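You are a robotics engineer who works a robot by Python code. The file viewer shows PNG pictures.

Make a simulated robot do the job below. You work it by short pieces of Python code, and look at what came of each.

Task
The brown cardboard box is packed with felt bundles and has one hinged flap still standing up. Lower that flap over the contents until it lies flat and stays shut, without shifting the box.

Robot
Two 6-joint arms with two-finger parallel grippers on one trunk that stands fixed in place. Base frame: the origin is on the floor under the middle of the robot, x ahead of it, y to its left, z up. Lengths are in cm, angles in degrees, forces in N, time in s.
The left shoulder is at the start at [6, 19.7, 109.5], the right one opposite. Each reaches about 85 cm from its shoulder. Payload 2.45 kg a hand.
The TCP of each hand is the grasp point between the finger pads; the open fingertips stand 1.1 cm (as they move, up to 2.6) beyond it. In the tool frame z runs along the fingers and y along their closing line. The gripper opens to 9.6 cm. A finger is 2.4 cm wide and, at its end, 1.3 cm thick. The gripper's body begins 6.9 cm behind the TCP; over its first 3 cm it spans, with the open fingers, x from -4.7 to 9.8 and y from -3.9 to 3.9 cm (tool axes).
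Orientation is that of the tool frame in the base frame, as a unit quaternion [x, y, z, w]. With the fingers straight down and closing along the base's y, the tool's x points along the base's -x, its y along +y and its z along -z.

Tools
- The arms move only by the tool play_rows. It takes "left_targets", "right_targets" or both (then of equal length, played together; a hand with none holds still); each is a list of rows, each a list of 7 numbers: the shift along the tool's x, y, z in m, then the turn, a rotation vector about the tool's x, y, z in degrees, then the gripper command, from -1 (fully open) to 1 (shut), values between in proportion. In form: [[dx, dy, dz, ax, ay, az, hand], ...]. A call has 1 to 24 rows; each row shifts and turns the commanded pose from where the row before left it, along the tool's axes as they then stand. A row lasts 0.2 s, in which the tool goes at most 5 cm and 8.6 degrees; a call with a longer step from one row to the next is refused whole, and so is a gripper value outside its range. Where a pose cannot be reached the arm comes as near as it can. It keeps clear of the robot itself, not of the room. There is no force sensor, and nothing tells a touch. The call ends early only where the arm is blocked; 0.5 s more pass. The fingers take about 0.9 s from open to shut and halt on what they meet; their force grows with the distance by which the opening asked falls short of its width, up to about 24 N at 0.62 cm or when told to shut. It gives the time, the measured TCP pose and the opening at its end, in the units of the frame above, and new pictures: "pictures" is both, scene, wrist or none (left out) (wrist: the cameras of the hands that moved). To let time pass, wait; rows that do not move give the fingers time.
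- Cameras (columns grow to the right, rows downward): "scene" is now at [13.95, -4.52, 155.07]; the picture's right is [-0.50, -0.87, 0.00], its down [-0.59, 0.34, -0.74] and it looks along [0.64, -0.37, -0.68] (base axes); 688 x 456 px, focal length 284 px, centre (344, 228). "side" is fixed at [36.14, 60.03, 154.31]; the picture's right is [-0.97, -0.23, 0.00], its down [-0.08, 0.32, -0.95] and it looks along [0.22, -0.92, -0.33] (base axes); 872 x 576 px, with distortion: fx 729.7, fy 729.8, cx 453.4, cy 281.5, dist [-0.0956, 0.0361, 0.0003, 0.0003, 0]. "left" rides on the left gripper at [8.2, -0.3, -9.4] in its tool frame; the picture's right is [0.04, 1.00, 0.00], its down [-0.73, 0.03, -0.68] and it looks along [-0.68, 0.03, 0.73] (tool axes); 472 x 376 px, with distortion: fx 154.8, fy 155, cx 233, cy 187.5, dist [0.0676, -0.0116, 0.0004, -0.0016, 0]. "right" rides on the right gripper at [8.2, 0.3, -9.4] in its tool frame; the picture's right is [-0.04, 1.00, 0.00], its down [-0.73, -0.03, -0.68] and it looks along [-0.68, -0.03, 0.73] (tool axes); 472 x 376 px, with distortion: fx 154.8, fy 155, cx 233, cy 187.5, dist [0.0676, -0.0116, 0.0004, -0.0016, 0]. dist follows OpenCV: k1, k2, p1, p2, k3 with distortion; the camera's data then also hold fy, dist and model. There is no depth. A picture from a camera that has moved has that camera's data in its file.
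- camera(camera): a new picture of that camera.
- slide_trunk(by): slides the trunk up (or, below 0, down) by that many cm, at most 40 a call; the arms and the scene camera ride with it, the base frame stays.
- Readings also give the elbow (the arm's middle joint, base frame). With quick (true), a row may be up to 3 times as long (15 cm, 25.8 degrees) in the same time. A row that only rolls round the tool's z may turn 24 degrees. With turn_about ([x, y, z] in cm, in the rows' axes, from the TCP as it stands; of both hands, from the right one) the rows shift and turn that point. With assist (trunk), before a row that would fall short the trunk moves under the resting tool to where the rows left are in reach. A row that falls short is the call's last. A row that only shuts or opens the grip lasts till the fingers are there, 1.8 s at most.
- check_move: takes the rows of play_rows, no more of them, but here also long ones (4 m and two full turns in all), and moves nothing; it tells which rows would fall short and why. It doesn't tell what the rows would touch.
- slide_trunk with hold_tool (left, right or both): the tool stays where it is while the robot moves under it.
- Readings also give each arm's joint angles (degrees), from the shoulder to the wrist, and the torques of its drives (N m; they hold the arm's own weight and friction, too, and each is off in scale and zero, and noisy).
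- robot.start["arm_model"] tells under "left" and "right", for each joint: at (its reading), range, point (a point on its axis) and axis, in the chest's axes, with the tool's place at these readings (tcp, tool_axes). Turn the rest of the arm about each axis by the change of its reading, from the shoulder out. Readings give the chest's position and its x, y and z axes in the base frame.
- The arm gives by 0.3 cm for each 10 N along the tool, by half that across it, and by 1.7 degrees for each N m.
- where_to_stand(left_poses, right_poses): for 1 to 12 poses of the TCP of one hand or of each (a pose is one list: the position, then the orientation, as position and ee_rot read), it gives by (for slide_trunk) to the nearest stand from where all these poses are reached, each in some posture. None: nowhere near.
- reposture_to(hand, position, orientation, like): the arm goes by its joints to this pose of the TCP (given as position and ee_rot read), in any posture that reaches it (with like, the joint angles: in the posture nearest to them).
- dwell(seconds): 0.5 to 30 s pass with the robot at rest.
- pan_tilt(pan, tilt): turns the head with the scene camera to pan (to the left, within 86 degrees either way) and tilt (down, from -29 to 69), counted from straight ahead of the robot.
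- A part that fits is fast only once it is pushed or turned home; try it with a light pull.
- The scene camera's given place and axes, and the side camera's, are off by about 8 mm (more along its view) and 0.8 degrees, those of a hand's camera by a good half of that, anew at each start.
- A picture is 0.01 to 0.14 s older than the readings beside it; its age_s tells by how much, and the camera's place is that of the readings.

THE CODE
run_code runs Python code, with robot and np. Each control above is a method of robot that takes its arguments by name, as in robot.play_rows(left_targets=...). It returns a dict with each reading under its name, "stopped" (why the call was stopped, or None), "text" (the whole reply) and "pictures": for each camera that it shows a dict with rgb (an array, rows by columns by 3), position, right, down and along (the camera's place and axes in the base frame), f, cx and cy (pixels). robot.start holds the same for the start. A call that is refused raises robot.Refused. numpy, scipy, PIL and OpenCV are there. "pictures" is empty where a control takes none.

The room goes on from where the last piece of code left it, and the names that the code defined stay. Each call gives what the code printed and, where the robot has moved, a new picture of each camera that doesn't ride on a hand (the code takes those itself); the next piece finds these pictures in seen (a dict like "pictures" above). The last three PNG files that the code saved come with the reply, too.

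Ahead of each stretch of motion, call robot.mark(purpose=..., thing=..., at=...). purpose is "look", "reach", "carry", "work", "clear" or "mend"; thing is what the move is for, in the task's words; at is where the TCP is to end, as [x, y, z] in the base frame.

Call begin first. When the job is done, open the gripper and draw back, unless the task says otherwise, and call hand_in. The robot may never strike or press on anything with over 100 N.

Request:
begin()

```text
The code runs in /workdir/runs/start0.
t: 0.0
left_position: [43.23, 7.7, 132.09]
left_ee_rot: [0.0, 1.0, 0.0, 0.0]
left_width: 9.61
left_joint angles: [-35.7, 28.1, 0.0, 48.3, -17.8, 114.6, 29.8]
left_joint torques: [-2.63, -13.03, -0.03, -5.26, 0.05, -0.13, -0.01]
left_elbow: [21.37, 19.06, 139.54]
right_position: [31.82, -19.07, 132.21]
right_ee_rot: [0.001, 1.0, 0.0, 0.0]
right_width: 9.63
right_joint angles: [-31.7, -1.3, 0.0, 81.2, -18.1, 110.0, 27.0]
right_joint torques: [-2.06, -2.95, -0.12, -5.37, 0.04, 0.06, -0.02]
right_elbow: [8.23, -29.88, 141.48]
trunk travel left (down, up): [-57.0, 2.0]
chest position: [0.04, 0.0, 109.3]
chest axes: [[1.0, 0.0, -0.0004], [0.0, 1.0, 0.0], [0.0004, 0.0, 1.0]]
head pan, tilt: [-29.8, 42.6]
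at 0 s; pictures: scene, side
```

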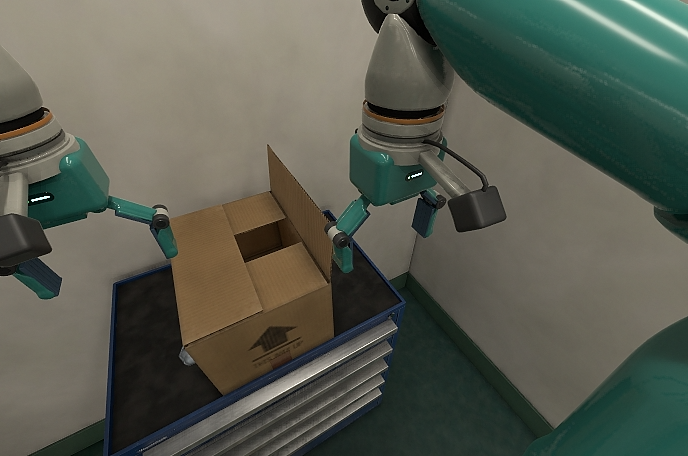

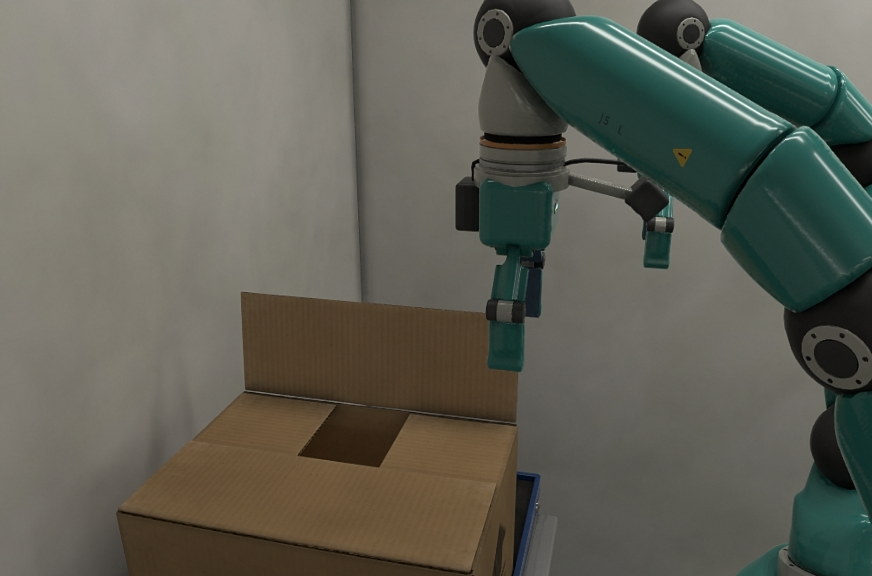

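```python
import json
from PIL import Image
print(robot.start.keys())
print(robot.start['arm_model'])
P={}
for c in ['scene','side','left','right']:
    r=robot.camera(camera=c)
    p=r['pictures'][c]
    P[c]=p
    print(c,{k:v for k,v in p.items() if k!='rgb'})
Image.fromarray(P['left']['rgb']).resize((1416,1128),Image.LANCZOS).save('l.png')
Image.fromarray(P['right']['rgb']).resize((1416,1128),Image.LANCZOS).save('r.png')
Image.fromarray(P['scene']['rgb'][120:456,80:440]).resize((1440,1344),Image.LANCZOS).save('s.png')
```

```text
dict_keys(['stopped', 'text', 't', 'left_position', 'left_ee_rot', 'left_width', 'left_joint angles', 'left_joint torques', 'left_elbow', 'right_position', 'right_ee_rot', 'right_width', 'right_joint angles', 'right_joint torques', 'right_elbow', 'trunk travel left (down, up)', 'chest position', 'chest axes', 'head pan, tilt', 'pictures', 'arm_model'])
{'left': {'at': [-35.74, 28.06, 0.0, 48.26, -17.82, 114.63, 29.83], 'range': [[-129.0, 129.0], [-84.0, 118.0], [0.0, 0.0], [2.0, 147.0], [-164.0, 164.0], [-115.0, 115.0], [-172.0, 172.0]], 'point': [[5.96, 14.3, -14.7], [5.95, 19.72, 0.15], [9.78, 20.17, 9.42], [21.27, 18.92, 30.12], [27.78, 16.44, 37.0], [43.07, 7.67, 45.09], [43.07, 7.67, 38.09]], 'axis': [[-0.0004, 0.3429, 0.9394], [0.5842, 0.7625, -0.2781], [0.0, 0.0, 0.0], [0.5842, 0.7625, -0.2781], [-0.7885, 0.452, -0.4171], [0.4973, 0.8676, 0.0], [-0.0003, 0.0002, 1.0]], 'slides': [False, False, False, False, False, False, False], 'tcp': [43.08, 7.67, 22.93], 'tool_axes': [[-1.0, -0.0001, -0.0003], [-0.0001, 1.0, -0.0002], [0.0003, -0.0002, -1.0]]}, 'right': {'at': [-31.74, -1.26, 0.0, 81.19, -18.08, 109.99, 26.99], 'range': [[-129.0, 129.0], [-84.0, 118.0], [0.0, 0.0], [2.0, 147.0], [-164.0, 164.0], [-115.0, 115.0], [-172.0, 172.0]],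 'point': [[5.96, -14.3, -14.7], [5.95, -19.72, 0.15], [5.76, -23.27, 9.54], [8.33, -29.83, 32.18], [15.44, -27.44, 38.47], [31.68, -19.17, 45.11], [31.68, -19.17, 38.11]], 'axis': [[0.0004, 0.3429, -0.9394], [-0.5262, 0.7989, 0.2914], [0.0, 0.0, 0.0], [-0.5262, 0.7989, 0.2914], [0.8372, 0.4266, 0.3423], [-0.454, 0.891, -0.0002], [0.0005, 0.0, -1.0]], 'slides': [False, False, False, False, False, False, False], 'tcp': [31.69, -19.17, 22.95], 'tool_axes': [[-1.0, -0.0002, -0.0005], [-0.0002, 1.0, 0.0], [0.0005, 0.0, -1.0]]}}
scene {'position': array([ 13.95,  -4.52, 155.07]), 'right': array([-4.974e-01, -8.675e-01,  2.000e-04]), 'down': array([-0.5881,  0.337 , -0.7353]), 'along': array([ 0.6378, -0.3658, -0.6778]), 'f': 284.5, 'cx': 344.0, 'cy': 228.0, 'age_s': 0.041}
side {'position': array([ 36.14,  60.03, 154.31]), 'right': array([-0.973 , -0.2309,  0.    ]), 'down': array([-0.0751,  0.3164, -0.9457]), 'along': array([ 0.2184, -0.9201, -0.3251]), 'f': 729.7, 'cx': 453.4, 'cy': 281.5, 'fy': 729.8, 'dist': array([-0.0956,  0.0361,  0.0003,  0.0003,  0.    ]), 'model': 'radial', 'age_s': 0.066}
left {'position': array([ 34.96,   7.51, 141.49]), 'right': array([-0.0421,  0.9991, -0.0013]), 'down': array([0.7342, 0.0319, 0.6782]), 'along': array([ 0.6777,  0.0276, -0.7349]), 'f': 154.8, 'cx': 233.0, 'cy': 187.5, 'fy': 155.0, 'dist': array([ 0.0676, -0.0116,  0.0004, -0.0016,  0.    ]), 'model': 'radial', 'age_s': 0.038}
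right {'position': array([ 23.61, -18.87, 141.5 ]), 'right': array([3.990e-02, 9.992e-01, 3.000e-04]), 'down': array([ 0.7341, -0.0294,  0.6784]), 'along': array([ 0.6779, -0.0269, -0.7347]), 'f': 154.8, 'cx': 233.0, 'cy': 187.5, 'fy': 155.0, 'dist': array([ 0.0676, -0.0116,  0.0004, -0.0016,  0.    ]), 'model': 'radial', 'age_s': 0.023}
at 0 s; pictures: l.png, r.png, s.png
```

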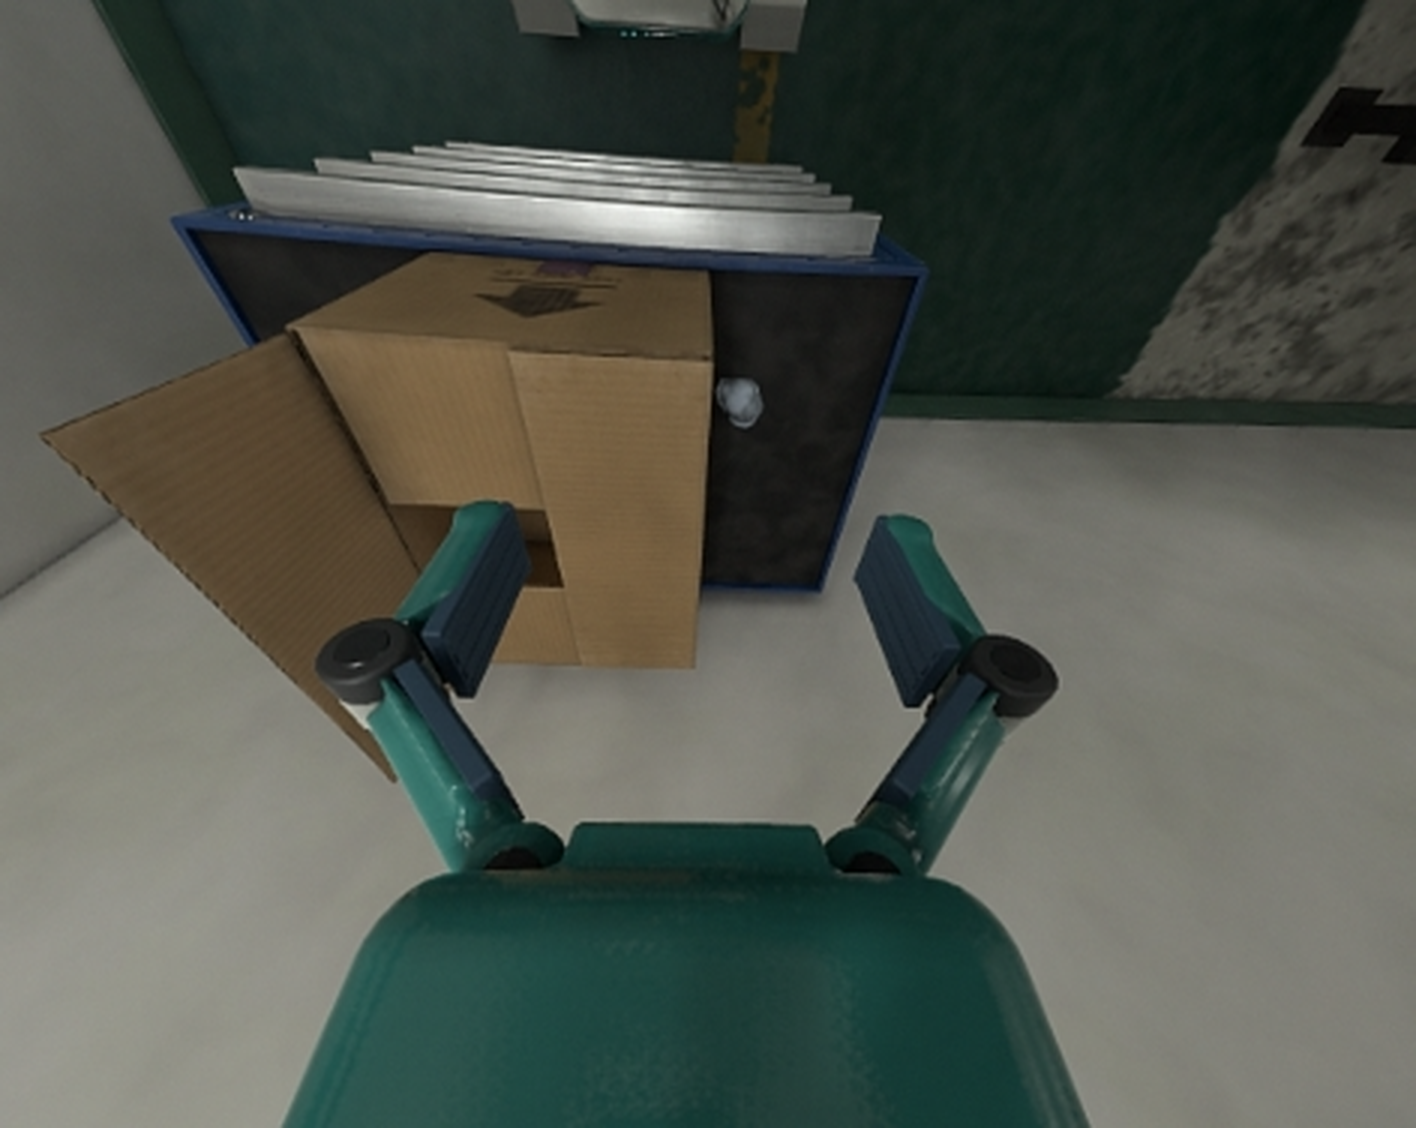

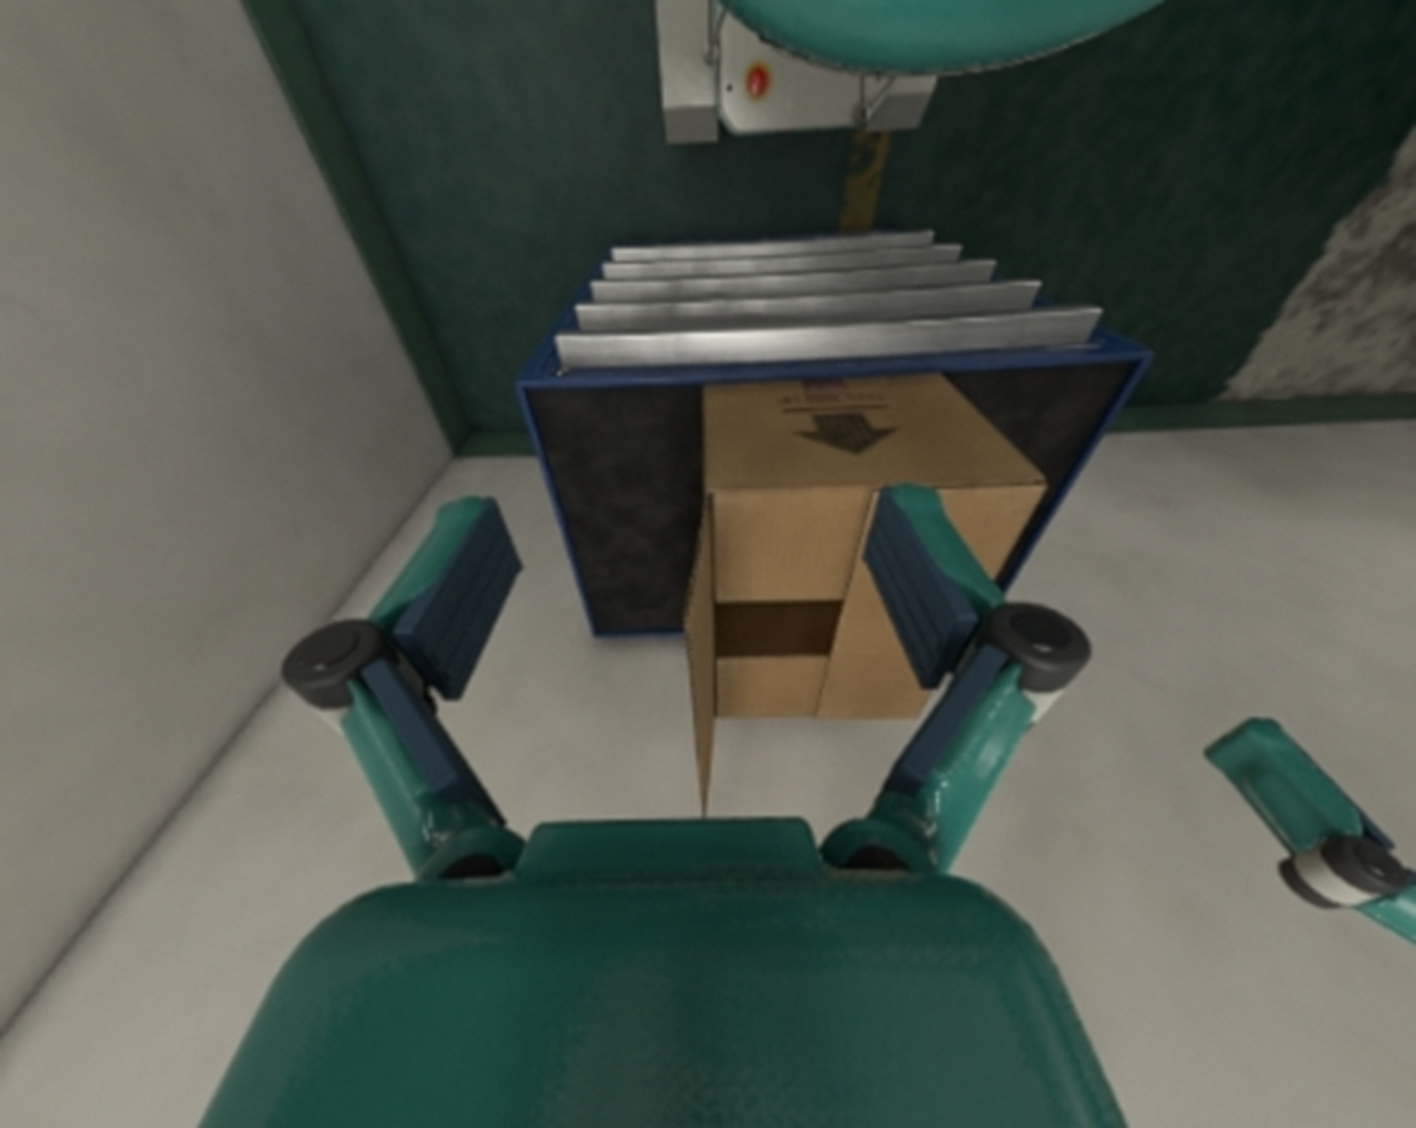

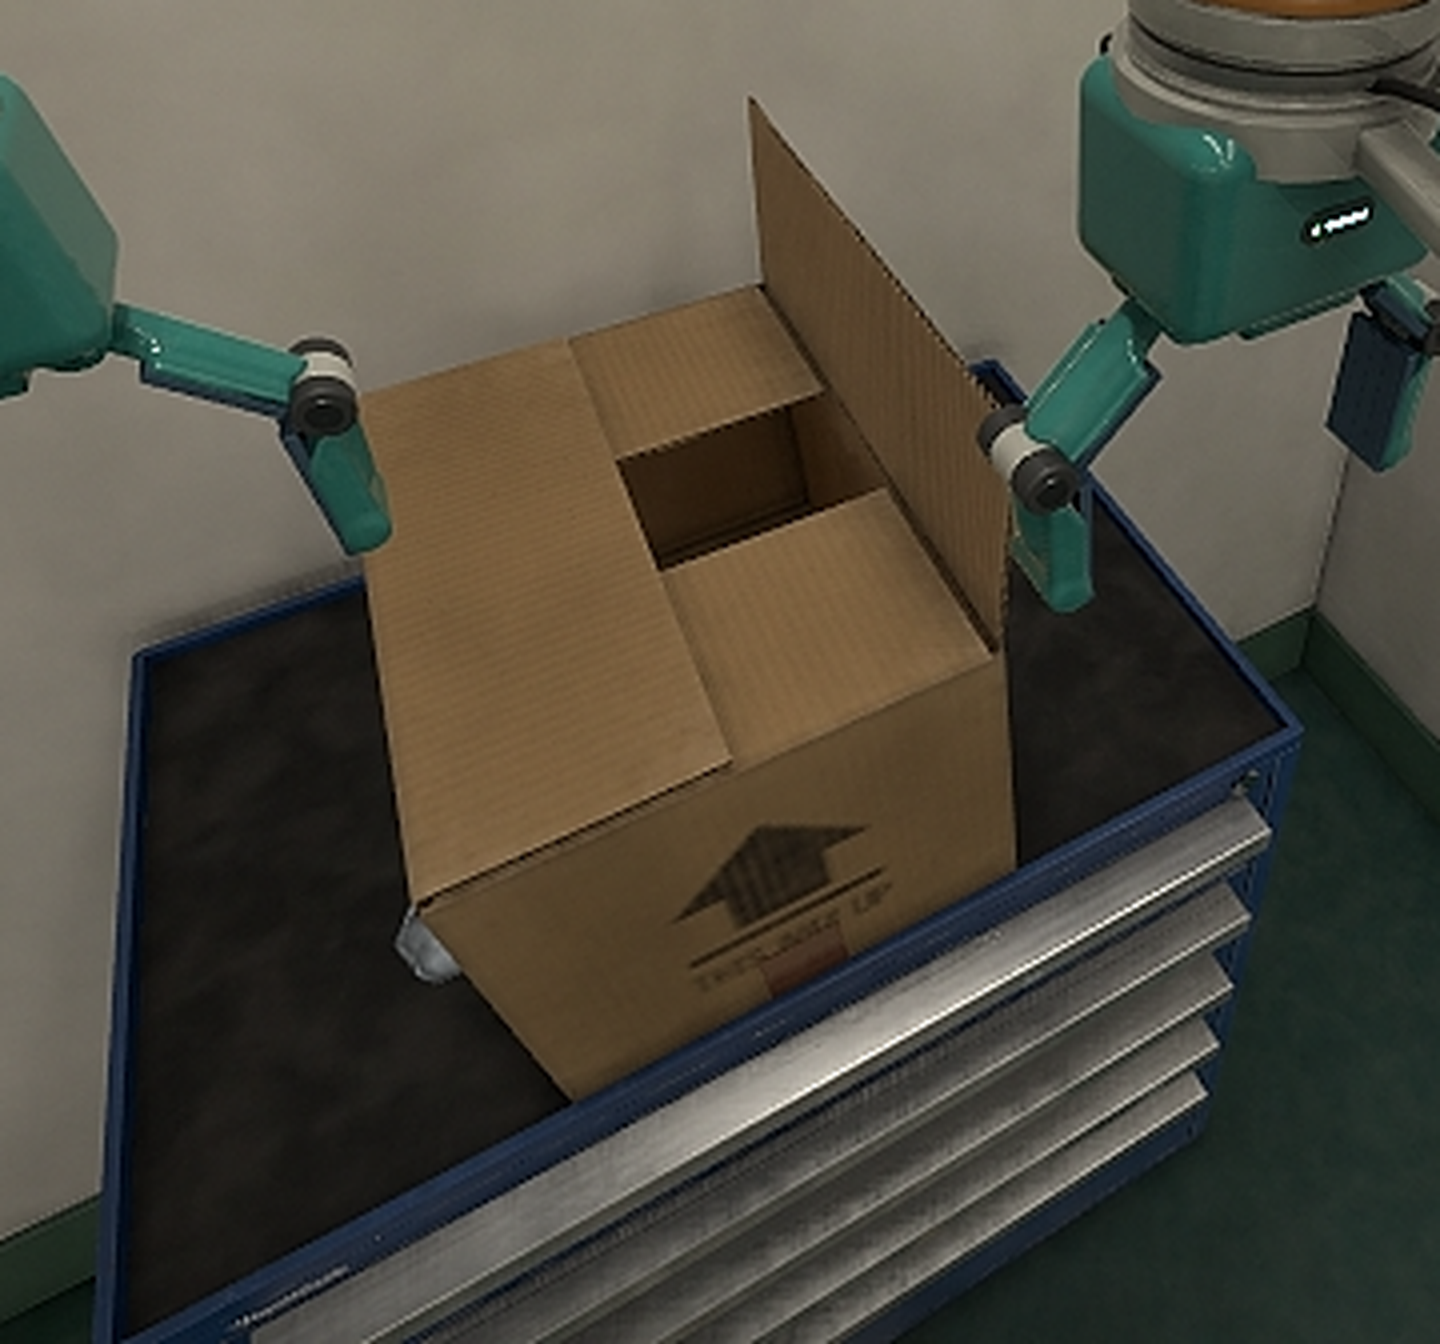

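```python
import cv2
from scipy.spatial.transform import Rotation as R
def ray(p,u,v):
    K=np.array([[p['f'],0,p['cx']],[0,p.get('fy',p['f']),p['cy']],[0,0,1.]])
    d=np.array(p.get('dist',np.zeros(5)),float)
    n=cv2.undistortPointsIter(np.array([[[u,v]]],float),K,d,None,None,(3,100,1e-9))[0,0]
    w=n[0]*p['right']+n[1]*p['down']+p['along']
    return np.array(p['position'],float),w/np.linalg.norm(w)
def proj(p,X):
    X=np.atleast_2d(np.array(X,float))-p['position']
    c=np.stack([X@p['right'],X@p['down'],X@p['along']],1)
    K=np.array([[p['f'],0,p['cx']],[0,p.get('fy',p['f']),p['cy']],[0,0,1.]])
    d=np.array(p.get('dist',np.zeros(5)),float)
    return cv2.projectPoints(c,np.zeros(3),np.zeros(3),K,d)[0][:,0]
def tri(obs,PP=None):
    PP=PP or P
    A=np.zeros((3,3));b=np.zeros(3);rs=[]
    for c,(u,v) in obs.items():
        o,w=ray(PP[c],u,v);M=np.eye(3)-np.outer(w,w);A+=M;b+=M@o;rs.append((o,M))
    X=np.linalg.solve(A,b)
    return X,[round(float(np.linalg.norm(M@(X-o))),2) for o,M in rs]
S=lambda u,v:((u+.5)/4-.5+80,(v+.5)/4-.5+120)
H=lambda u,v:((u+.5)/3-.5,(v+.5)/3-.5)
pts={
'top_far':dict(scene=S(750,97),side=(241.5,292.5),left=H(393,780),right=H(704,815)),
'top_near':dict(left=H(42,435),right=H(686,625)),
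'hinge_far':dict(scene=S(762,286),side=(245,391),right=H(714,716)),
'hinge_near':dict(scene=S(998,652),side=(516,424),left=H(293,328),right=H(710,492)),
'near_left':dict(scene=S(415,903),side=(472,573),left=H(711,358),right=H(1044,484)),
'far_left':dict(side=(118,512),left=H(695,667)),
'mid_near':dict(scene=S(730,762),side=(495,483),left=H(509,349)),
'mid_far':dict(scene=S(568,340),side=(193,441),left=H(581,664),right=H(819,716)),
'hole_near_r':dict(scene=S(888,490),side=(409,415),left=H(388,504),right=H(716,601)),
'hole_far_r':dict(scene=S(822,392),side=(337,404),right=H(716,657)),
'hole_far_l':dict(scene=S(618,460),side=(299,455),left=H(563,586),right=H(830,654)),
'cart_near_r':dict(scene=S(1302,730),left=H(172,218),right=H(517,384)),
'cart_near_l':dict(left=H(928,270),right=H(1152,354)),
'cart_far_l':dict(left=H(823,594),scene=S(134,655)),
'cart_far_r':dict(right=H(592,636),scene=S(995,361)),
}
X={}
for k,o in pts.items():
    X[k],e=tri(o);print(k,X[k].round(2),e)
Image.fromarray(P['side']['rgb'][260:576,90:590]).resize((1500,948),Image.LANCZOS).save('sd.png')
```

```text
top_far [ 84.13 -21.13 121.  ] [0.52, 0.78, 0.37, 0.77]
top_near [ 47.05 -20.67 121.72] [0.18, 0.18]
hinge_far [ 83.96 -19.53 107.57] [0.74, 0.59, 0.27]
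hinge_near [ 46.49 -19.09 107.66] [0.62, 0.74, 0.43, 0.19]
near_left [ 46.5    8.38 108.24] [0.39, 0.26, 0.34, 0.08]
far_left [ 83.31   8.82 108.28] [0.33, 0.33]
mid_near [ 46.69  -5.34 108.24] [0.51, 0.66, 0.44]
mid_far [ 83.16  -5.33 108.2 ] [0.9, 0.55, 0.44, 0.48]
hole_near_r [ 60.43 -18.91 107.42] [0.8, 0.53, 0.28, 0.32]
hole_far_r [ 70.24 -18.97 107.72] [0.57, 0.56, 0.19]
hole_far_l [ 69.57  -5.54 108.19] [0.65, 0.6, 0.51, 0.23]
cart_near_r [ 45.26 -42.19  84.3 ] [0.56, 0.02, 0.54]
cart_near_l [45.36 31.   85.43] [0.2, 0.2]
cart_far_l [106.72  36.43  72.51] [0.52, 0.52]
cart_far_r [ 87.16 -40.03  89.85] [0.46, 0.46]
at 0 s; pictures: sd.png
```

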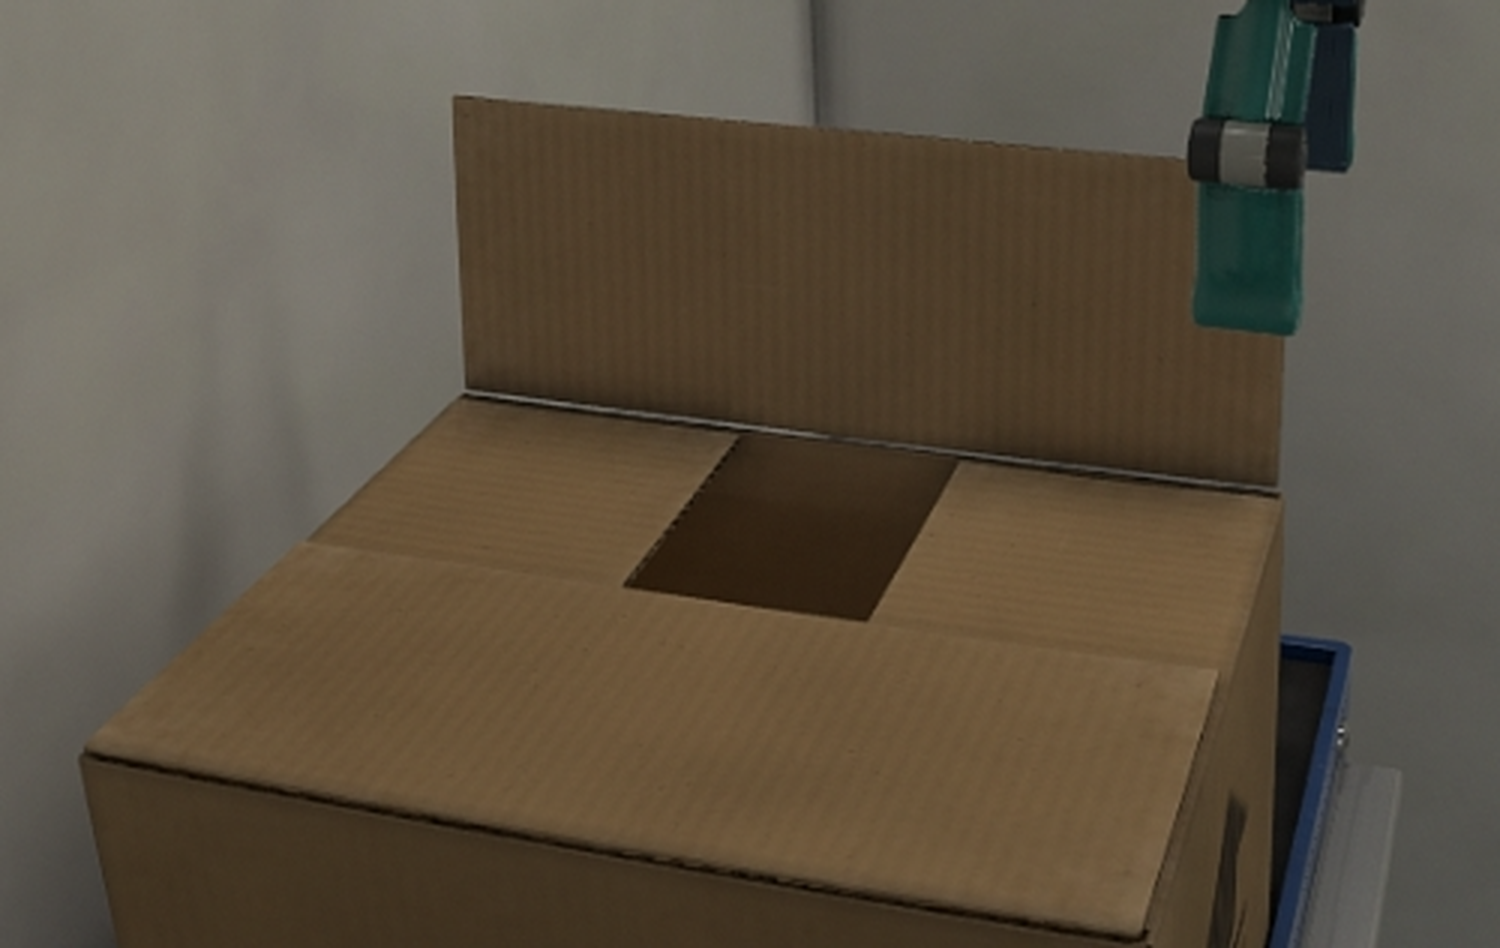

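```python
from scipy.spatial.transform import Slerp
R0=R.from_quat([0,1,0,0])
def tilt(a): return R.from_euler('x',a,degrees=True)*R0   # fingers lean toward +y
print(tilt(30).as_matrix().round(2))
def to_rows(p0,r0,poses):
    rows=[];p=np.array(p0,float);r=r0
    for q,s,g in poses:
        d=r.inv().apply(np.array(q)-p)/100
        a=(r.inv()*s).as_rotvec(degrees=True)
        rows.append([*map(float,d),*map(float,a),float(g)]);p=np.array(q,float);r=s
    return rows
HY,HZ=-19.2,108.0
XC=62.0
TIP=2.4
def tcp_for(theta,rad,a,off=0.0,x=XC):
    # theta: flap angle above the shut plane; the tip is put at radius rad, off outside of the flap's face
    t=np.radians(theta)
    tip=np.array([x,HY+rad*np.cos(t)-off*np.sin(t),HZ+rad*np.sin(t)+off*np.cos(t)])
    return tip-TIP*tilt(a).apply([0,0,1])
st=robot.start
p0=np.array(st['right_position']);r0=R.from_quat(st['right_ee_rot'])
pre=tcp_for(97,10.5,30,off=3.5);print(pre)
c1=np.array([42,-25,132.]);c2=np.array([58,-29,128.])
N=12;poses=[]
sl=Slerp([0,1],R.concatenate([r0,tilt(30)]))
for i in range(1,N+1):
    u=i/N;s=0.5*u+0.5*(3*u*u-2*u**3)
    q=(1-s)**3*p0+3*(1-s)**2*s*c1+3*(1-s)*s*s*c2+s**3*pre
    poses.append((q,sl(s),1))
    print(q.round(1))
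rows_reach=to_rows(p0,r0,poses)
print(np.round([np.linalg.norm(r[:3])*100 for r in rows_reach],1))
arc=[(tcp_for(th,10.5,30*th/97,off=1.0),tilt(30*th/97),1) for th in np.linspace(97,0,10)]
print(robot.check_move(right_targets=to_rows(p0,r0,poses+arc))['text'])
```

```text
[[-1.    0.    0.  ]
 [ 0.    0.87  0.5 ]
 [ 0.    0.5  -0.87]]
[ 62.         -25.15353964 120.07365286]
[ 33.4 -20.  132.1]
[ 35.7 -21.1 132. ]
[ 38.6 -22.4 131.6]
[ 41.9 -23.7 131. ]
[ 45.6 -24.8 130.2]
[ 49.2 -25.8 129. ]
[ 52.7 -26.4 127.7]
[ 55.7 -26.7 126.1]
[ 58.2 -26.6 124.4]
[ 60.1 -26.2 122.8]
[ 61.3 -25.7 121.3]
[ 62.  -25.2 120.1]
[1.9 2.6 3.2 3.6 3.9 3.9 3.8 3.4 3.  2.5 2.  1.5]
right hand would fall short: row 7, 8, 9 (row 7: joint 5 at its end (1 is at the shoulder); short by 1.0 cm and 1.0 degrees; another posture of the arm reaches the last pose; with assist the robot looks for a place from which the rows are in reach)
at 0 s; pictures: scene, side
```

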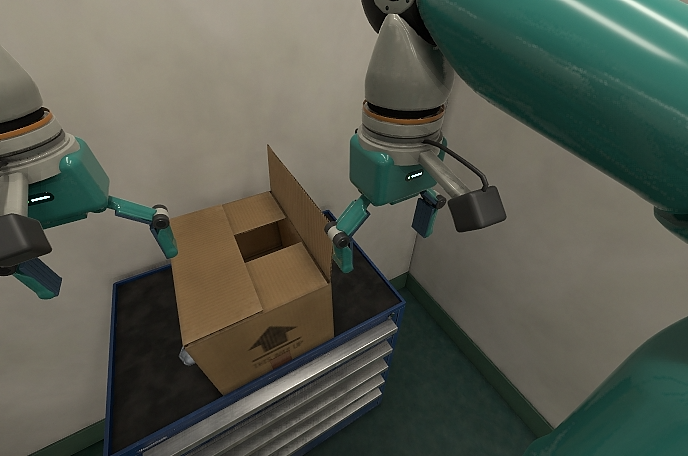

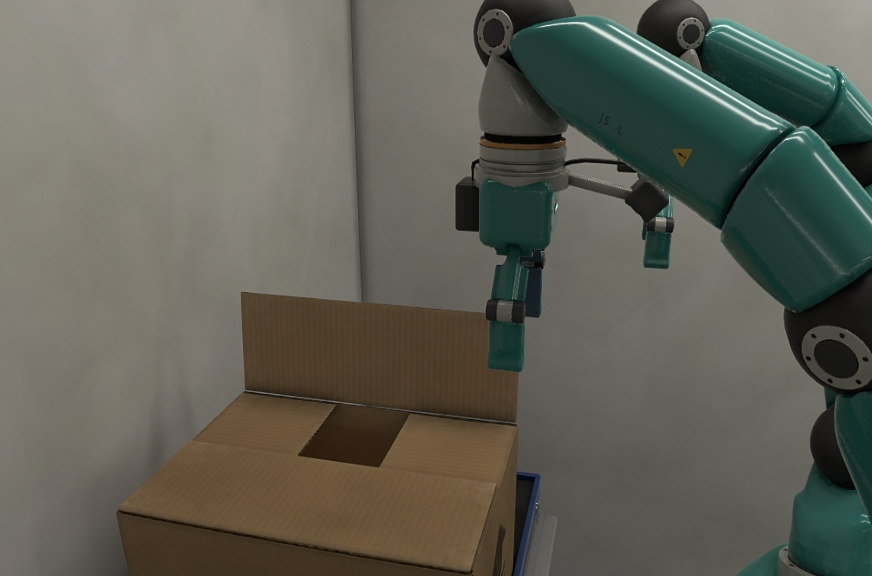

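```python
def ori(a,b): return R.from_euler('x',a,degrees=True)*R.from_euler('y',-b,degrees=True)*R0  # b: lean toward +x
print(ori(30,12).as_matrix().round(2))
def tcp_for(theta,rad,r,off=0.0,x=XC):
    t=np.radians(theta)
    tip=np.array([x,HY+rad*np.cos(t)-off*np.sin(t),HZ+rad*np.sin(t)+off*np.cos(t)])
    return tip-TIP*r.apply([0,0,1])
rp=ori(30,12)
pre=tcp_for(97,10.3,rp,off=3.5,x=63);print(pre)
c1=np.array([42,-26,132.]);c2=np.array([58,-29,127.])
N=12;poses=[]
sl=Slerp([0,1],R.concatenate([r0,rp]))
for i in range(1,N+1):
    u=i/N;s=0.5*u+0.5*(3*u*u-2*u**3)
    q=(1-s)**3*p0+3*(1-s)**2*s*c1+3*(1-s)*s*s*c2+s**3*pre
    poses.append((q,sl(s),1))
    print(q.round(1),(q+2.6*sl(s).apply([0,0,1])).round(1))
rows_reach=to_rows(p0,r0,poses)
arc=[(tcp_for(th,10.5,ori(30*th/97,12*th/97),off=1.0,x=63),ori(30*th/97,12*th/97),1) for th in np.linspace(97,0,10)]
print(robot.check_move(right_targets=to_rows(p0,r0,poses+arc))['text'])
# own kinematics for the margins
from scipy.optimize import least_squares
M=st['arm_model']['right'];chest=np.array(st['chest position'])
def fk(q):
    Rr=np.eye(3);t=np.zeros(3);pts=[]
    for i in range(7):
        ax=np.array(M['axis'][i]);pt=np.array(M['point'][i]);pts.append(Rr@pt+t+chest)
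        if np.linalg.norm(ax)<.5: continue
        Ri=R.from_rotvec(ax/np.linalg.norm(ax)*np.radians(q[i]-M['at'][i])).as_matrix()
        t=t+Rr@(pt-Ri@pt);Rr=Rr@Ri
    return Rr@np.array(M['tcp'])+t+chest,R.from_matrix(Rr@np.array(M['tool_axes']).T),pts
q=np.array(M['at'])
for pp,rr,_ in poses+arc:
    f=lambda v:np.r_[fk(v)[0]-pp,(fk(v)[1]*rr.inv()).as_rotvec()*30,v[2]]
    q=least_squares(f,q).x;print(q.round(0),fk(q)[2][3].round(0))
```

```text
[[-0.98 -0.    0.21]
 [ 0.1   0.87  0.49]
 [-0.18  0.5  -0.85]]
[ 62.50101194 -25.10294289 119.82972427]
[ 33.4 -20.1 132.1] [ 33.5 -20.  129.5]
[ 35.7 -21.4 131.9] [ 35.8 -21.2 129.3]
[ 38.6 -22.8 131.5] [ 38.7 -22.5 128.9]
[ 42.  -24.1 130.8] [ 42.1 -23.7 128.3]
[ 45.6 -25.3 129.9] [ 45.8 -24.7 127.3]
[ 49.3 -26.1 128.6] [ 49.6 -25.5 126.1]
[ 52.8 -26.7 127.2] [ 53.1 -25.9 124.7]
[ 55.9 -26.8 125.6] [ 56.3 -25.9 123.2]
[ 58.5 -26.6 123.9] [ 58.9 -25.6 121.6]
[ 60.4 -26.2 122.3] [ 60.9 -25.1 120. ]
[ 61.7 -25.7 120.9] [ 62.2 -24.4 118.7]
[ 62.5 -25.1 119.8] [ 63.  -23.8 117.6]
right hand would fall short: row 20 (row 20: the arm is stretched; short by 1.0 cm and 2.0 degrees; no clear posture reaches the last pose from here; it does with the tool turned by [0.0, -15.0, 0.0] degrees about the base axes; with assist the robot looks for a place from which the rows are in reach)
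[-28.  -0.   0.  79. -18. 109.  24.] [  9. -30. 141.]
[-23.   2.  -0.  76. -16. 107.  19.] [ 10. -29. 141.]
[-18.   5.  -0.  72. -15. 105.  14.] [ 12. -29. 141.]
[-12.   9.  -0.  66. -12. 104.  10.] [ 15. -29. 141.]
[ -7.  14.  -0.  60.  -9. 102.   6.] [ 18. -29. 140.]
[ -3.  20.   0.  52.  -6. 102.   3.] [ 21. -29. 138.]
[ -0.  27.   0.  44.  -2. 102.   1.] [ 24. -29. 136.]
[  2.  33.  -0.  36.   1. 102.  -1.] [ 27. -29. 134.]
[  4.  39.   0.  30.   4. 102.  -1.] [ 30. -29. 131.]
[  5.  42.  -0.  26.   7. 101.  -2.] [ 31. -29. 130.]
[ 5. 44. -0. 27.  9. 98. -2.] [ 32. -29. 129.]
[ 6. 44. -0. 31. 11. 95. -3.] [ 32. -30. 129.]
[ 3. 42.  0. 34. 10. 92. -1.] [ 31. -29. 130.]
[-1. 44. -0. 31.  6. 94.  2.] [ 32. -27. 130.]
[-4. 47.  0. 27.  3. 97.  5.] [ 33. -25. 129.]
[ -7.  50.   0.  22.  -1. 100.   7.] [ 34. -23. 128.]
[-10.  55.  -0.  14.  -5. 104.   8.] [ 35. -20. 126.]
[-12.  58.   0.  13.  -8. 105.  10.] [ 35. -19. 126.]
[-15.  60.   0.  13. -11. 105.  11.] [ 36. -17. 125.]
[-16.  62.  -0.  13. -14. 105.  12.] [ 36. -16. 124.]
[-17.  64.   0.  13. -17. 105.  13.] [ 36. -15. 123.]
[-18.  66.   0.  13. -20. 106.  14.] [ 37. -14. 122.]
at 0 s; pictures: scene, side
```

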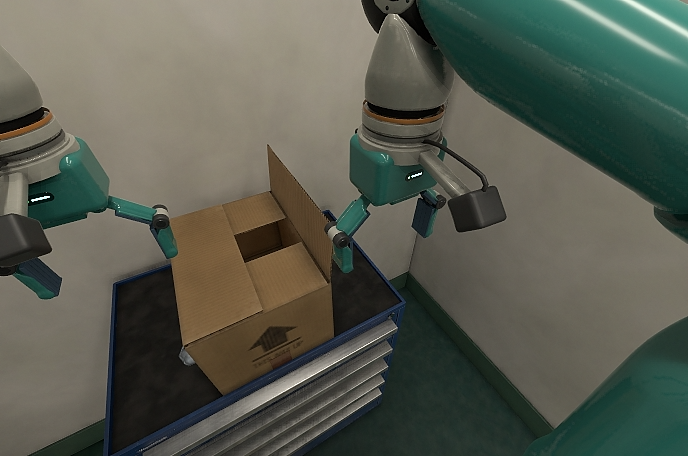

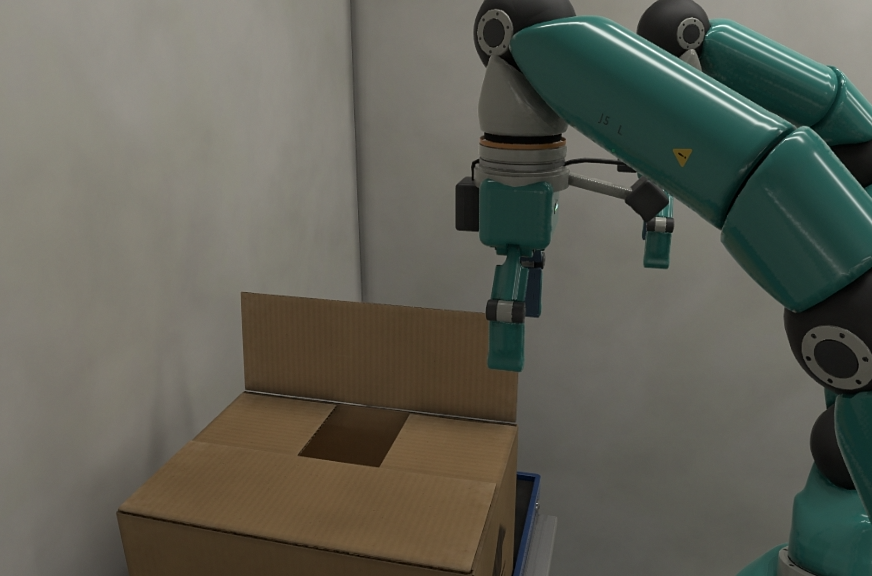

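```python
XC=60.0
rp=ori(30,15)
pre=tcp_for(97,10.3,rp,off=3.5,x=XC);print(pre)
c1=np.array([41,-26,132.]);c2=np.array([55,-29,127.])
N=11;poses=[]
sl=Slerp([0,1],R.concatenate([r0,rp]))
for i in range(1,N+1):
    u=i/N;s=0.5*u+0.5*(3*u*u-2*u**3)
    q=(1-s)**3*p0+3*(1-s)**2*s*c1+3*(1-s)*s*s*c2+s**3*pre
    poses.append((q,sl(s),1))
rows_reach=to_rows(p0,r0,poses)
arc=[(tcp_for(th,10.5,ori(30*th/97,15),off=1.0,x=XC),ori(30*th/97,15),1) for th in np.linspace(97,-5,10)]
ck=robot.check_move(right_targets=to_rows(p0,r0,poses+arc))['text'];print(ck)
q=np.array(M['at'])
for pp,rr,_ in poses+arc:
    f=lambda v:np.r_[fk(v)[0]-pp,(fk(v)[1]*rr.inv()).as_rotvec()*30,v[2]]
    q=least_squares(f,q).x;print(pp.round(1),q.round(0))
if 'would fall short' not in ck:
    robot.mark(purpose='reach',thing='hinged flap of the brown cardboard box',at=[float(v) for v in pre])
    res=robot.play_rows(right_targets=rows_reach,pictures='both')
    print(res['text']);cmd=(pre,rp)
    Image.fromarray(res['pictures']['right']['rgb']).resize((1416,1128),Image.LANCZOS).save('r.png')
```

```text
[ 59.37883429 -25.08827676 119.80432179]
every row is in reach
[ 33.4 -20.2 132.1] [-28.  -0.   0.  79. -17. 108.  23.]
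[ 35.8 -21.6 131.9] [-22.   1.   0.  76. -16. 106.  19.]
[ 38.7 -23.2 131.4] [-17.   4.   0.  73. -14. 104.  14.]
[ 42.  -24.6 130.5] [-11.   8.   0.  68. -11. 101.   9.]
[ 45.6 -25.7 129.3] [-6. 12.  0. 63. -8. 99.  5.]
[ 49.1 -26.5 127.9] [-2. 17. -0. 59. -4. 96.  2.]
[ 52.4 -26.8 126.2] [ 1. 22. -0. 55.  0. 93. -0.]
[ 55.1 -26.7 124.3] [ 3. 25. -0. 53.  4. 90. -2.]
[ 57.1 -26.3 122.6] [ 5. 28.  0. 53.  7. 87. -3.]
[ 58.5 -25.7 121. ] [ 6. 29. -0. 55.  9. 83. -5.]
[ 59.4 -25.1 119.8] [ 6. 30.  0. 57. 11. 80. -6.]
[ 59.4 -22.6 120.3] [ 3. 29.  0. 58. 11. 78. -3.]
[ 59.4 -20.4 120.6] [-1. 29. -0. 59.  6. 77.  1.]
[ 59.4 -18.2 120.5] [-5. 29. -0. 61.  2. 75.  5.]
[ 59.4 -16.1 120. ] [-9. 30.  0. 62. -3. 74.  9.]
[ 59.4 -14.1 119.1] [-12.  30.   0.  64.  -7.  72.  13.]
[ 59.4 -12.3 117.8] [-15.  32.  -0.  66. -12.  70.  17.]
[ 59.4 -10.9 116.3] [-17.  33.   0.  68. -16.  69.  20.]
[ 59.4  -9.7 114.4] [-19.  35.  -0.  70. -20.  67.  24.]
[ 59.4  -9.  112.5] [-20.  36.   0.  72. -24.  66.  27.]
[ 59.4  -8.6 110.4] [-21.  38.  -0.  74. -28.  64.  30.]
t: 3.3
left_position: [43.26, 7.73, 132.05]
left_ee_rot: [0.0, 1.0, 0.0, -0.001]
left_width: 9.61
left_joint angles: [-35.7, 28.1, 0.0, 48.3, -17.8, 114.6, 29.8]
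left_joint torques: [-2.62, -13.14, -0.03, -5.16, 0.03, -0.14, 0.0]
left_elbow: [21.37, 19.06, 139.54]
right_position: [59.36, -25.15, 119.75]
right_ee_rot: [0.032, 0.957, 0.258, 0.128]
right_width: 0.0
right_joint angles: [6.4, 29.6, 0.0, 56.5, 11.5, 79.9, -5.9]
right_joint torques: [-5.19, -14.23, 0.06, -6.44, 0.78, -0.12, 0.04]
right_elbow: [25.4, -31.09, 134.29]
right joints allow a turn about the tool's z of: [170.0, -160.0]
trunk travel left (down, up): [-57.0, 2.0]
chest position: [0.05, 0.0, 109.3]
chest axes: [[1.0, 0.0, -0.0005], [0.0, 1.0, 0.0], [0.0005, 0.0, 1.0]]
head pan, tilt: [-29.8, 42.6]
at 3 s; pictures: scene, side, r.png
```

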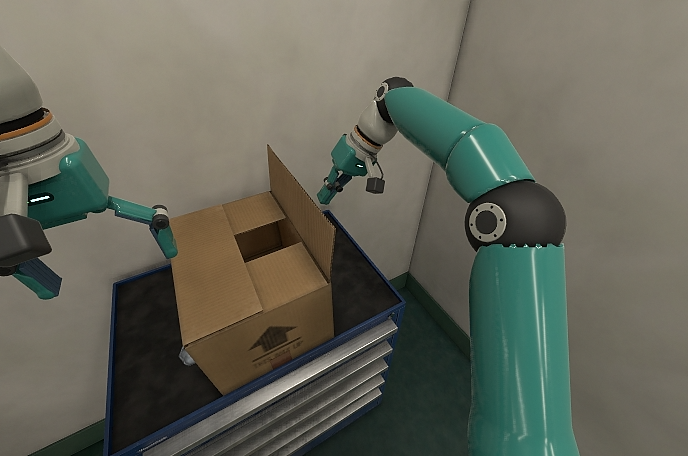

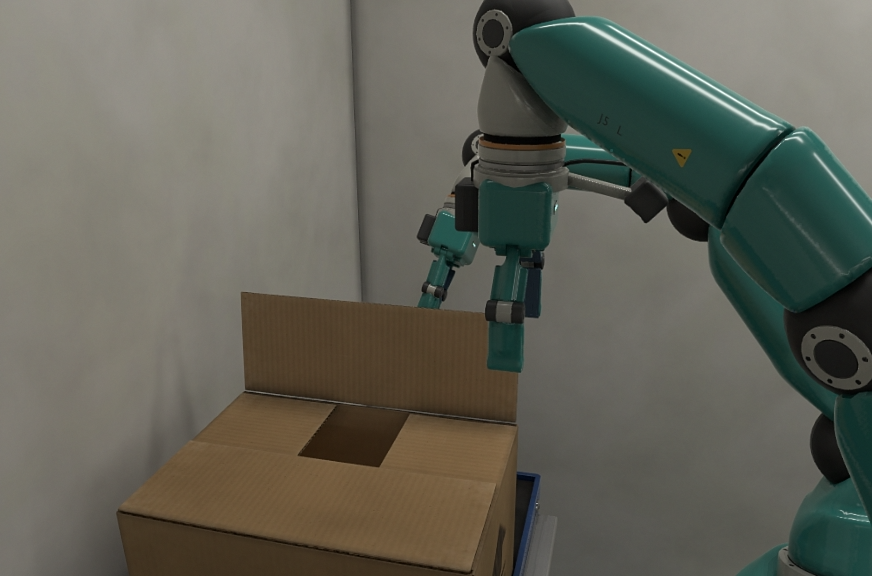

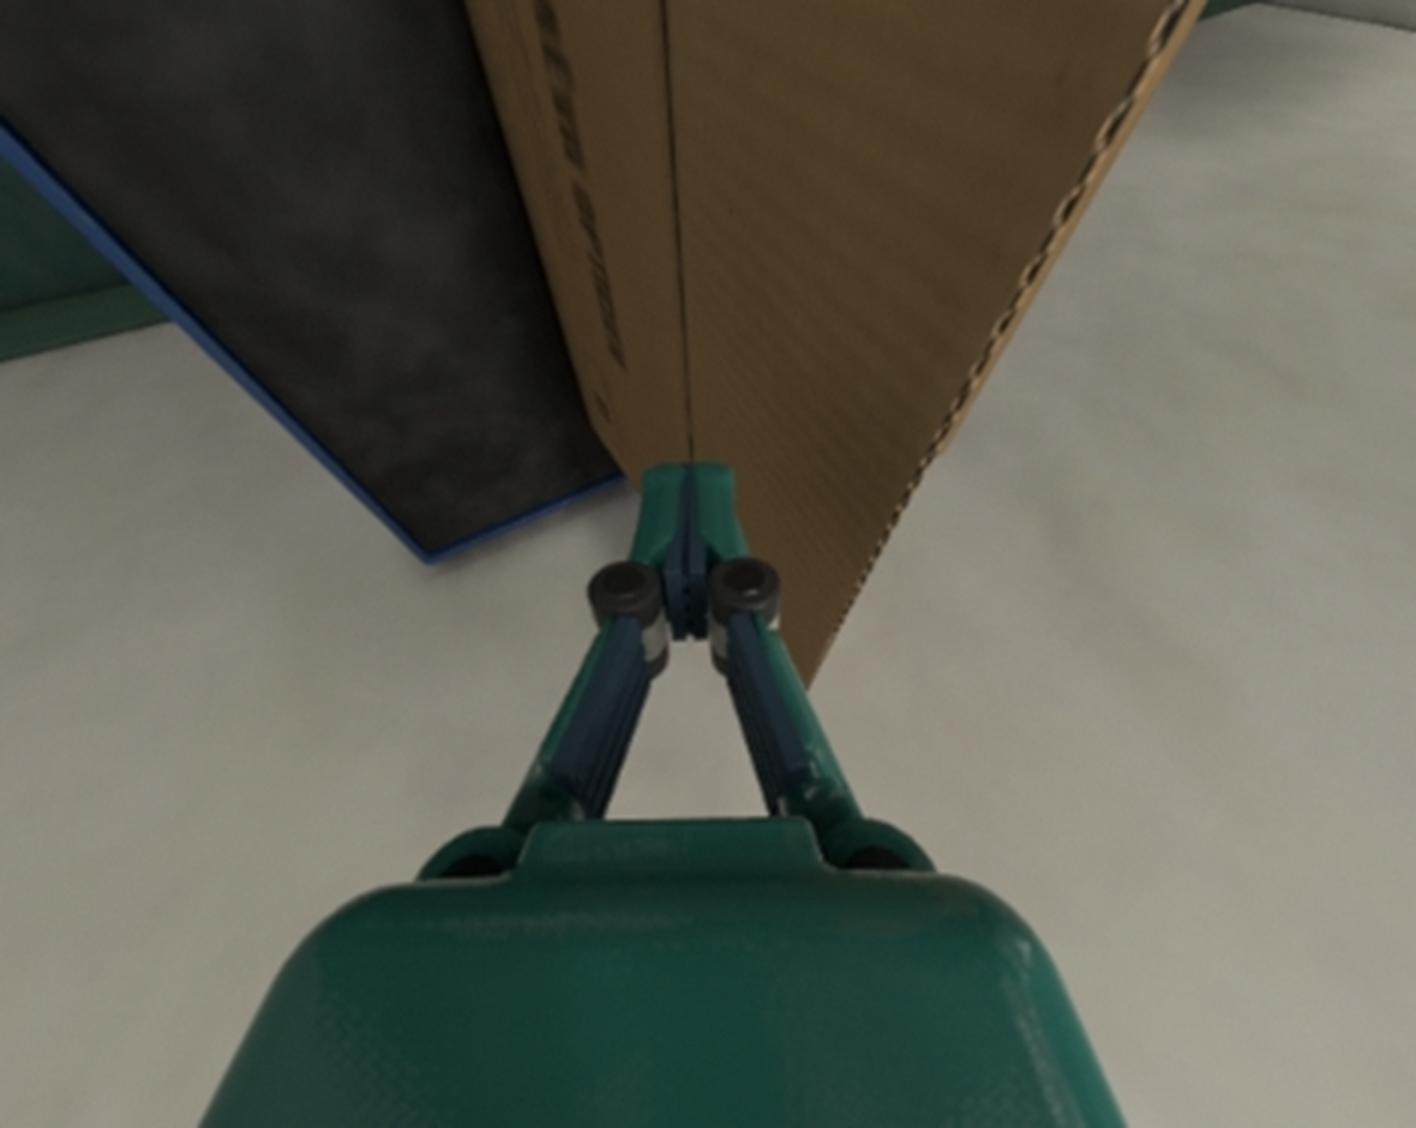

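```python
P1=res['pictures']
ths=[97,90,82,74,66,58,50,42,34,27,20,14,10,8]
arc=[]
for th in ths:
    r_=ori(30*th/97,15)
    off=0.45+0.8*np.sin(np.radians(min(th,90)))
    if th==97: off=2.2
    arc.append((tcp_for(th,10.4,r_,off=off,x=XC),r_,1))
rows=to_rows(*cmd,arc)
print(np.round([np.linalg.norm(r[:3])*100 for r in rows],1),arc[-1][0])
robot.mark(purpose='work',thing='hinged flap of the brown cardboard box',at=[float(v) for v in arc[-1][0]])
res=robot.play_rows(right_targets=rows,pictures='both')
print(res['text']);cmd=arc[-1][:2]
P2=dict(res['pictures']);P2['left']=robot.camera(camera='left')['pictures']['left']
Image.fromarray(P2['right']['rgb']).resize((1416,1128),Image.LANCZOS).save('r.png')
Image.fromarray(P2['left']['rgb']).resize((1416,1128),Image.LANCZOS).save('l.png')
Image.fromarray(P2['side']['rgb'][260:576,90:590]).resize((1500,948),Image.LANCZOS).save('sd.png')
```

```text
[1.3 2.3 1.6 1.6 1.6 1.6 1.6 1.6 1.6 1.4 1.4 1.2 0.8 0.4] [ 59.37883429  -9.07941291 112.31933662]
t: 6.5
left_position: [43.27, 7.74, 132.05]
left_ee_rot: [0.0, 1.0, 0.0, -0.001]
left_width: 9.61
left_joint angles: [-35.7, 28.0, 0.0, 48.3, -17.8, 114.6, 29.8]
left_joint torques: [-2.66, -13.05, -0.06, -5.31, 0.05, -0.13, -0.01]
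left_elbow: [21.37, 19.06, 139.54]
right_position: [59.4, -9.17, 112.32]
right_ee_rot: [0.002, 0.991, 0.02, 0.13]
right_width: 0.0
right_joint angles: [-20.2, 35.8, 0.0, 72.2, -23.6, 65.3, 26.6]
right_joint torques: [-4.9, -13.52, -0.04, -6.87, 0.01, -0.3, -0.03]
right_elbow: [27.06, -20.74, 135.49]
right joints allow a turn about the tool's z of: [140.0, -190.0]
trunk travel left (down, up): [-57.0, 2.0]
chest position: [0.06, 0.0, 109.3]
chest axes: [[1.0, 0.0, -0.0006], [0.0, 1.0, 0.0], [0.0006, 0.0, 1.0]]
head pan, tilt: [-29.8, 42.6]
Traceback (most recent call last):
  File "code6", line 17, in <module>
    Image.fromarray(P2['side']['rgb'][260:576,90:590]).resize((1500,948),Image.LANCZOS).save('sd.png')
                    ~~^^^^^^^^
KeyError: 'side'
at 7 s; pictures: scene, side, r.png, l.png
```

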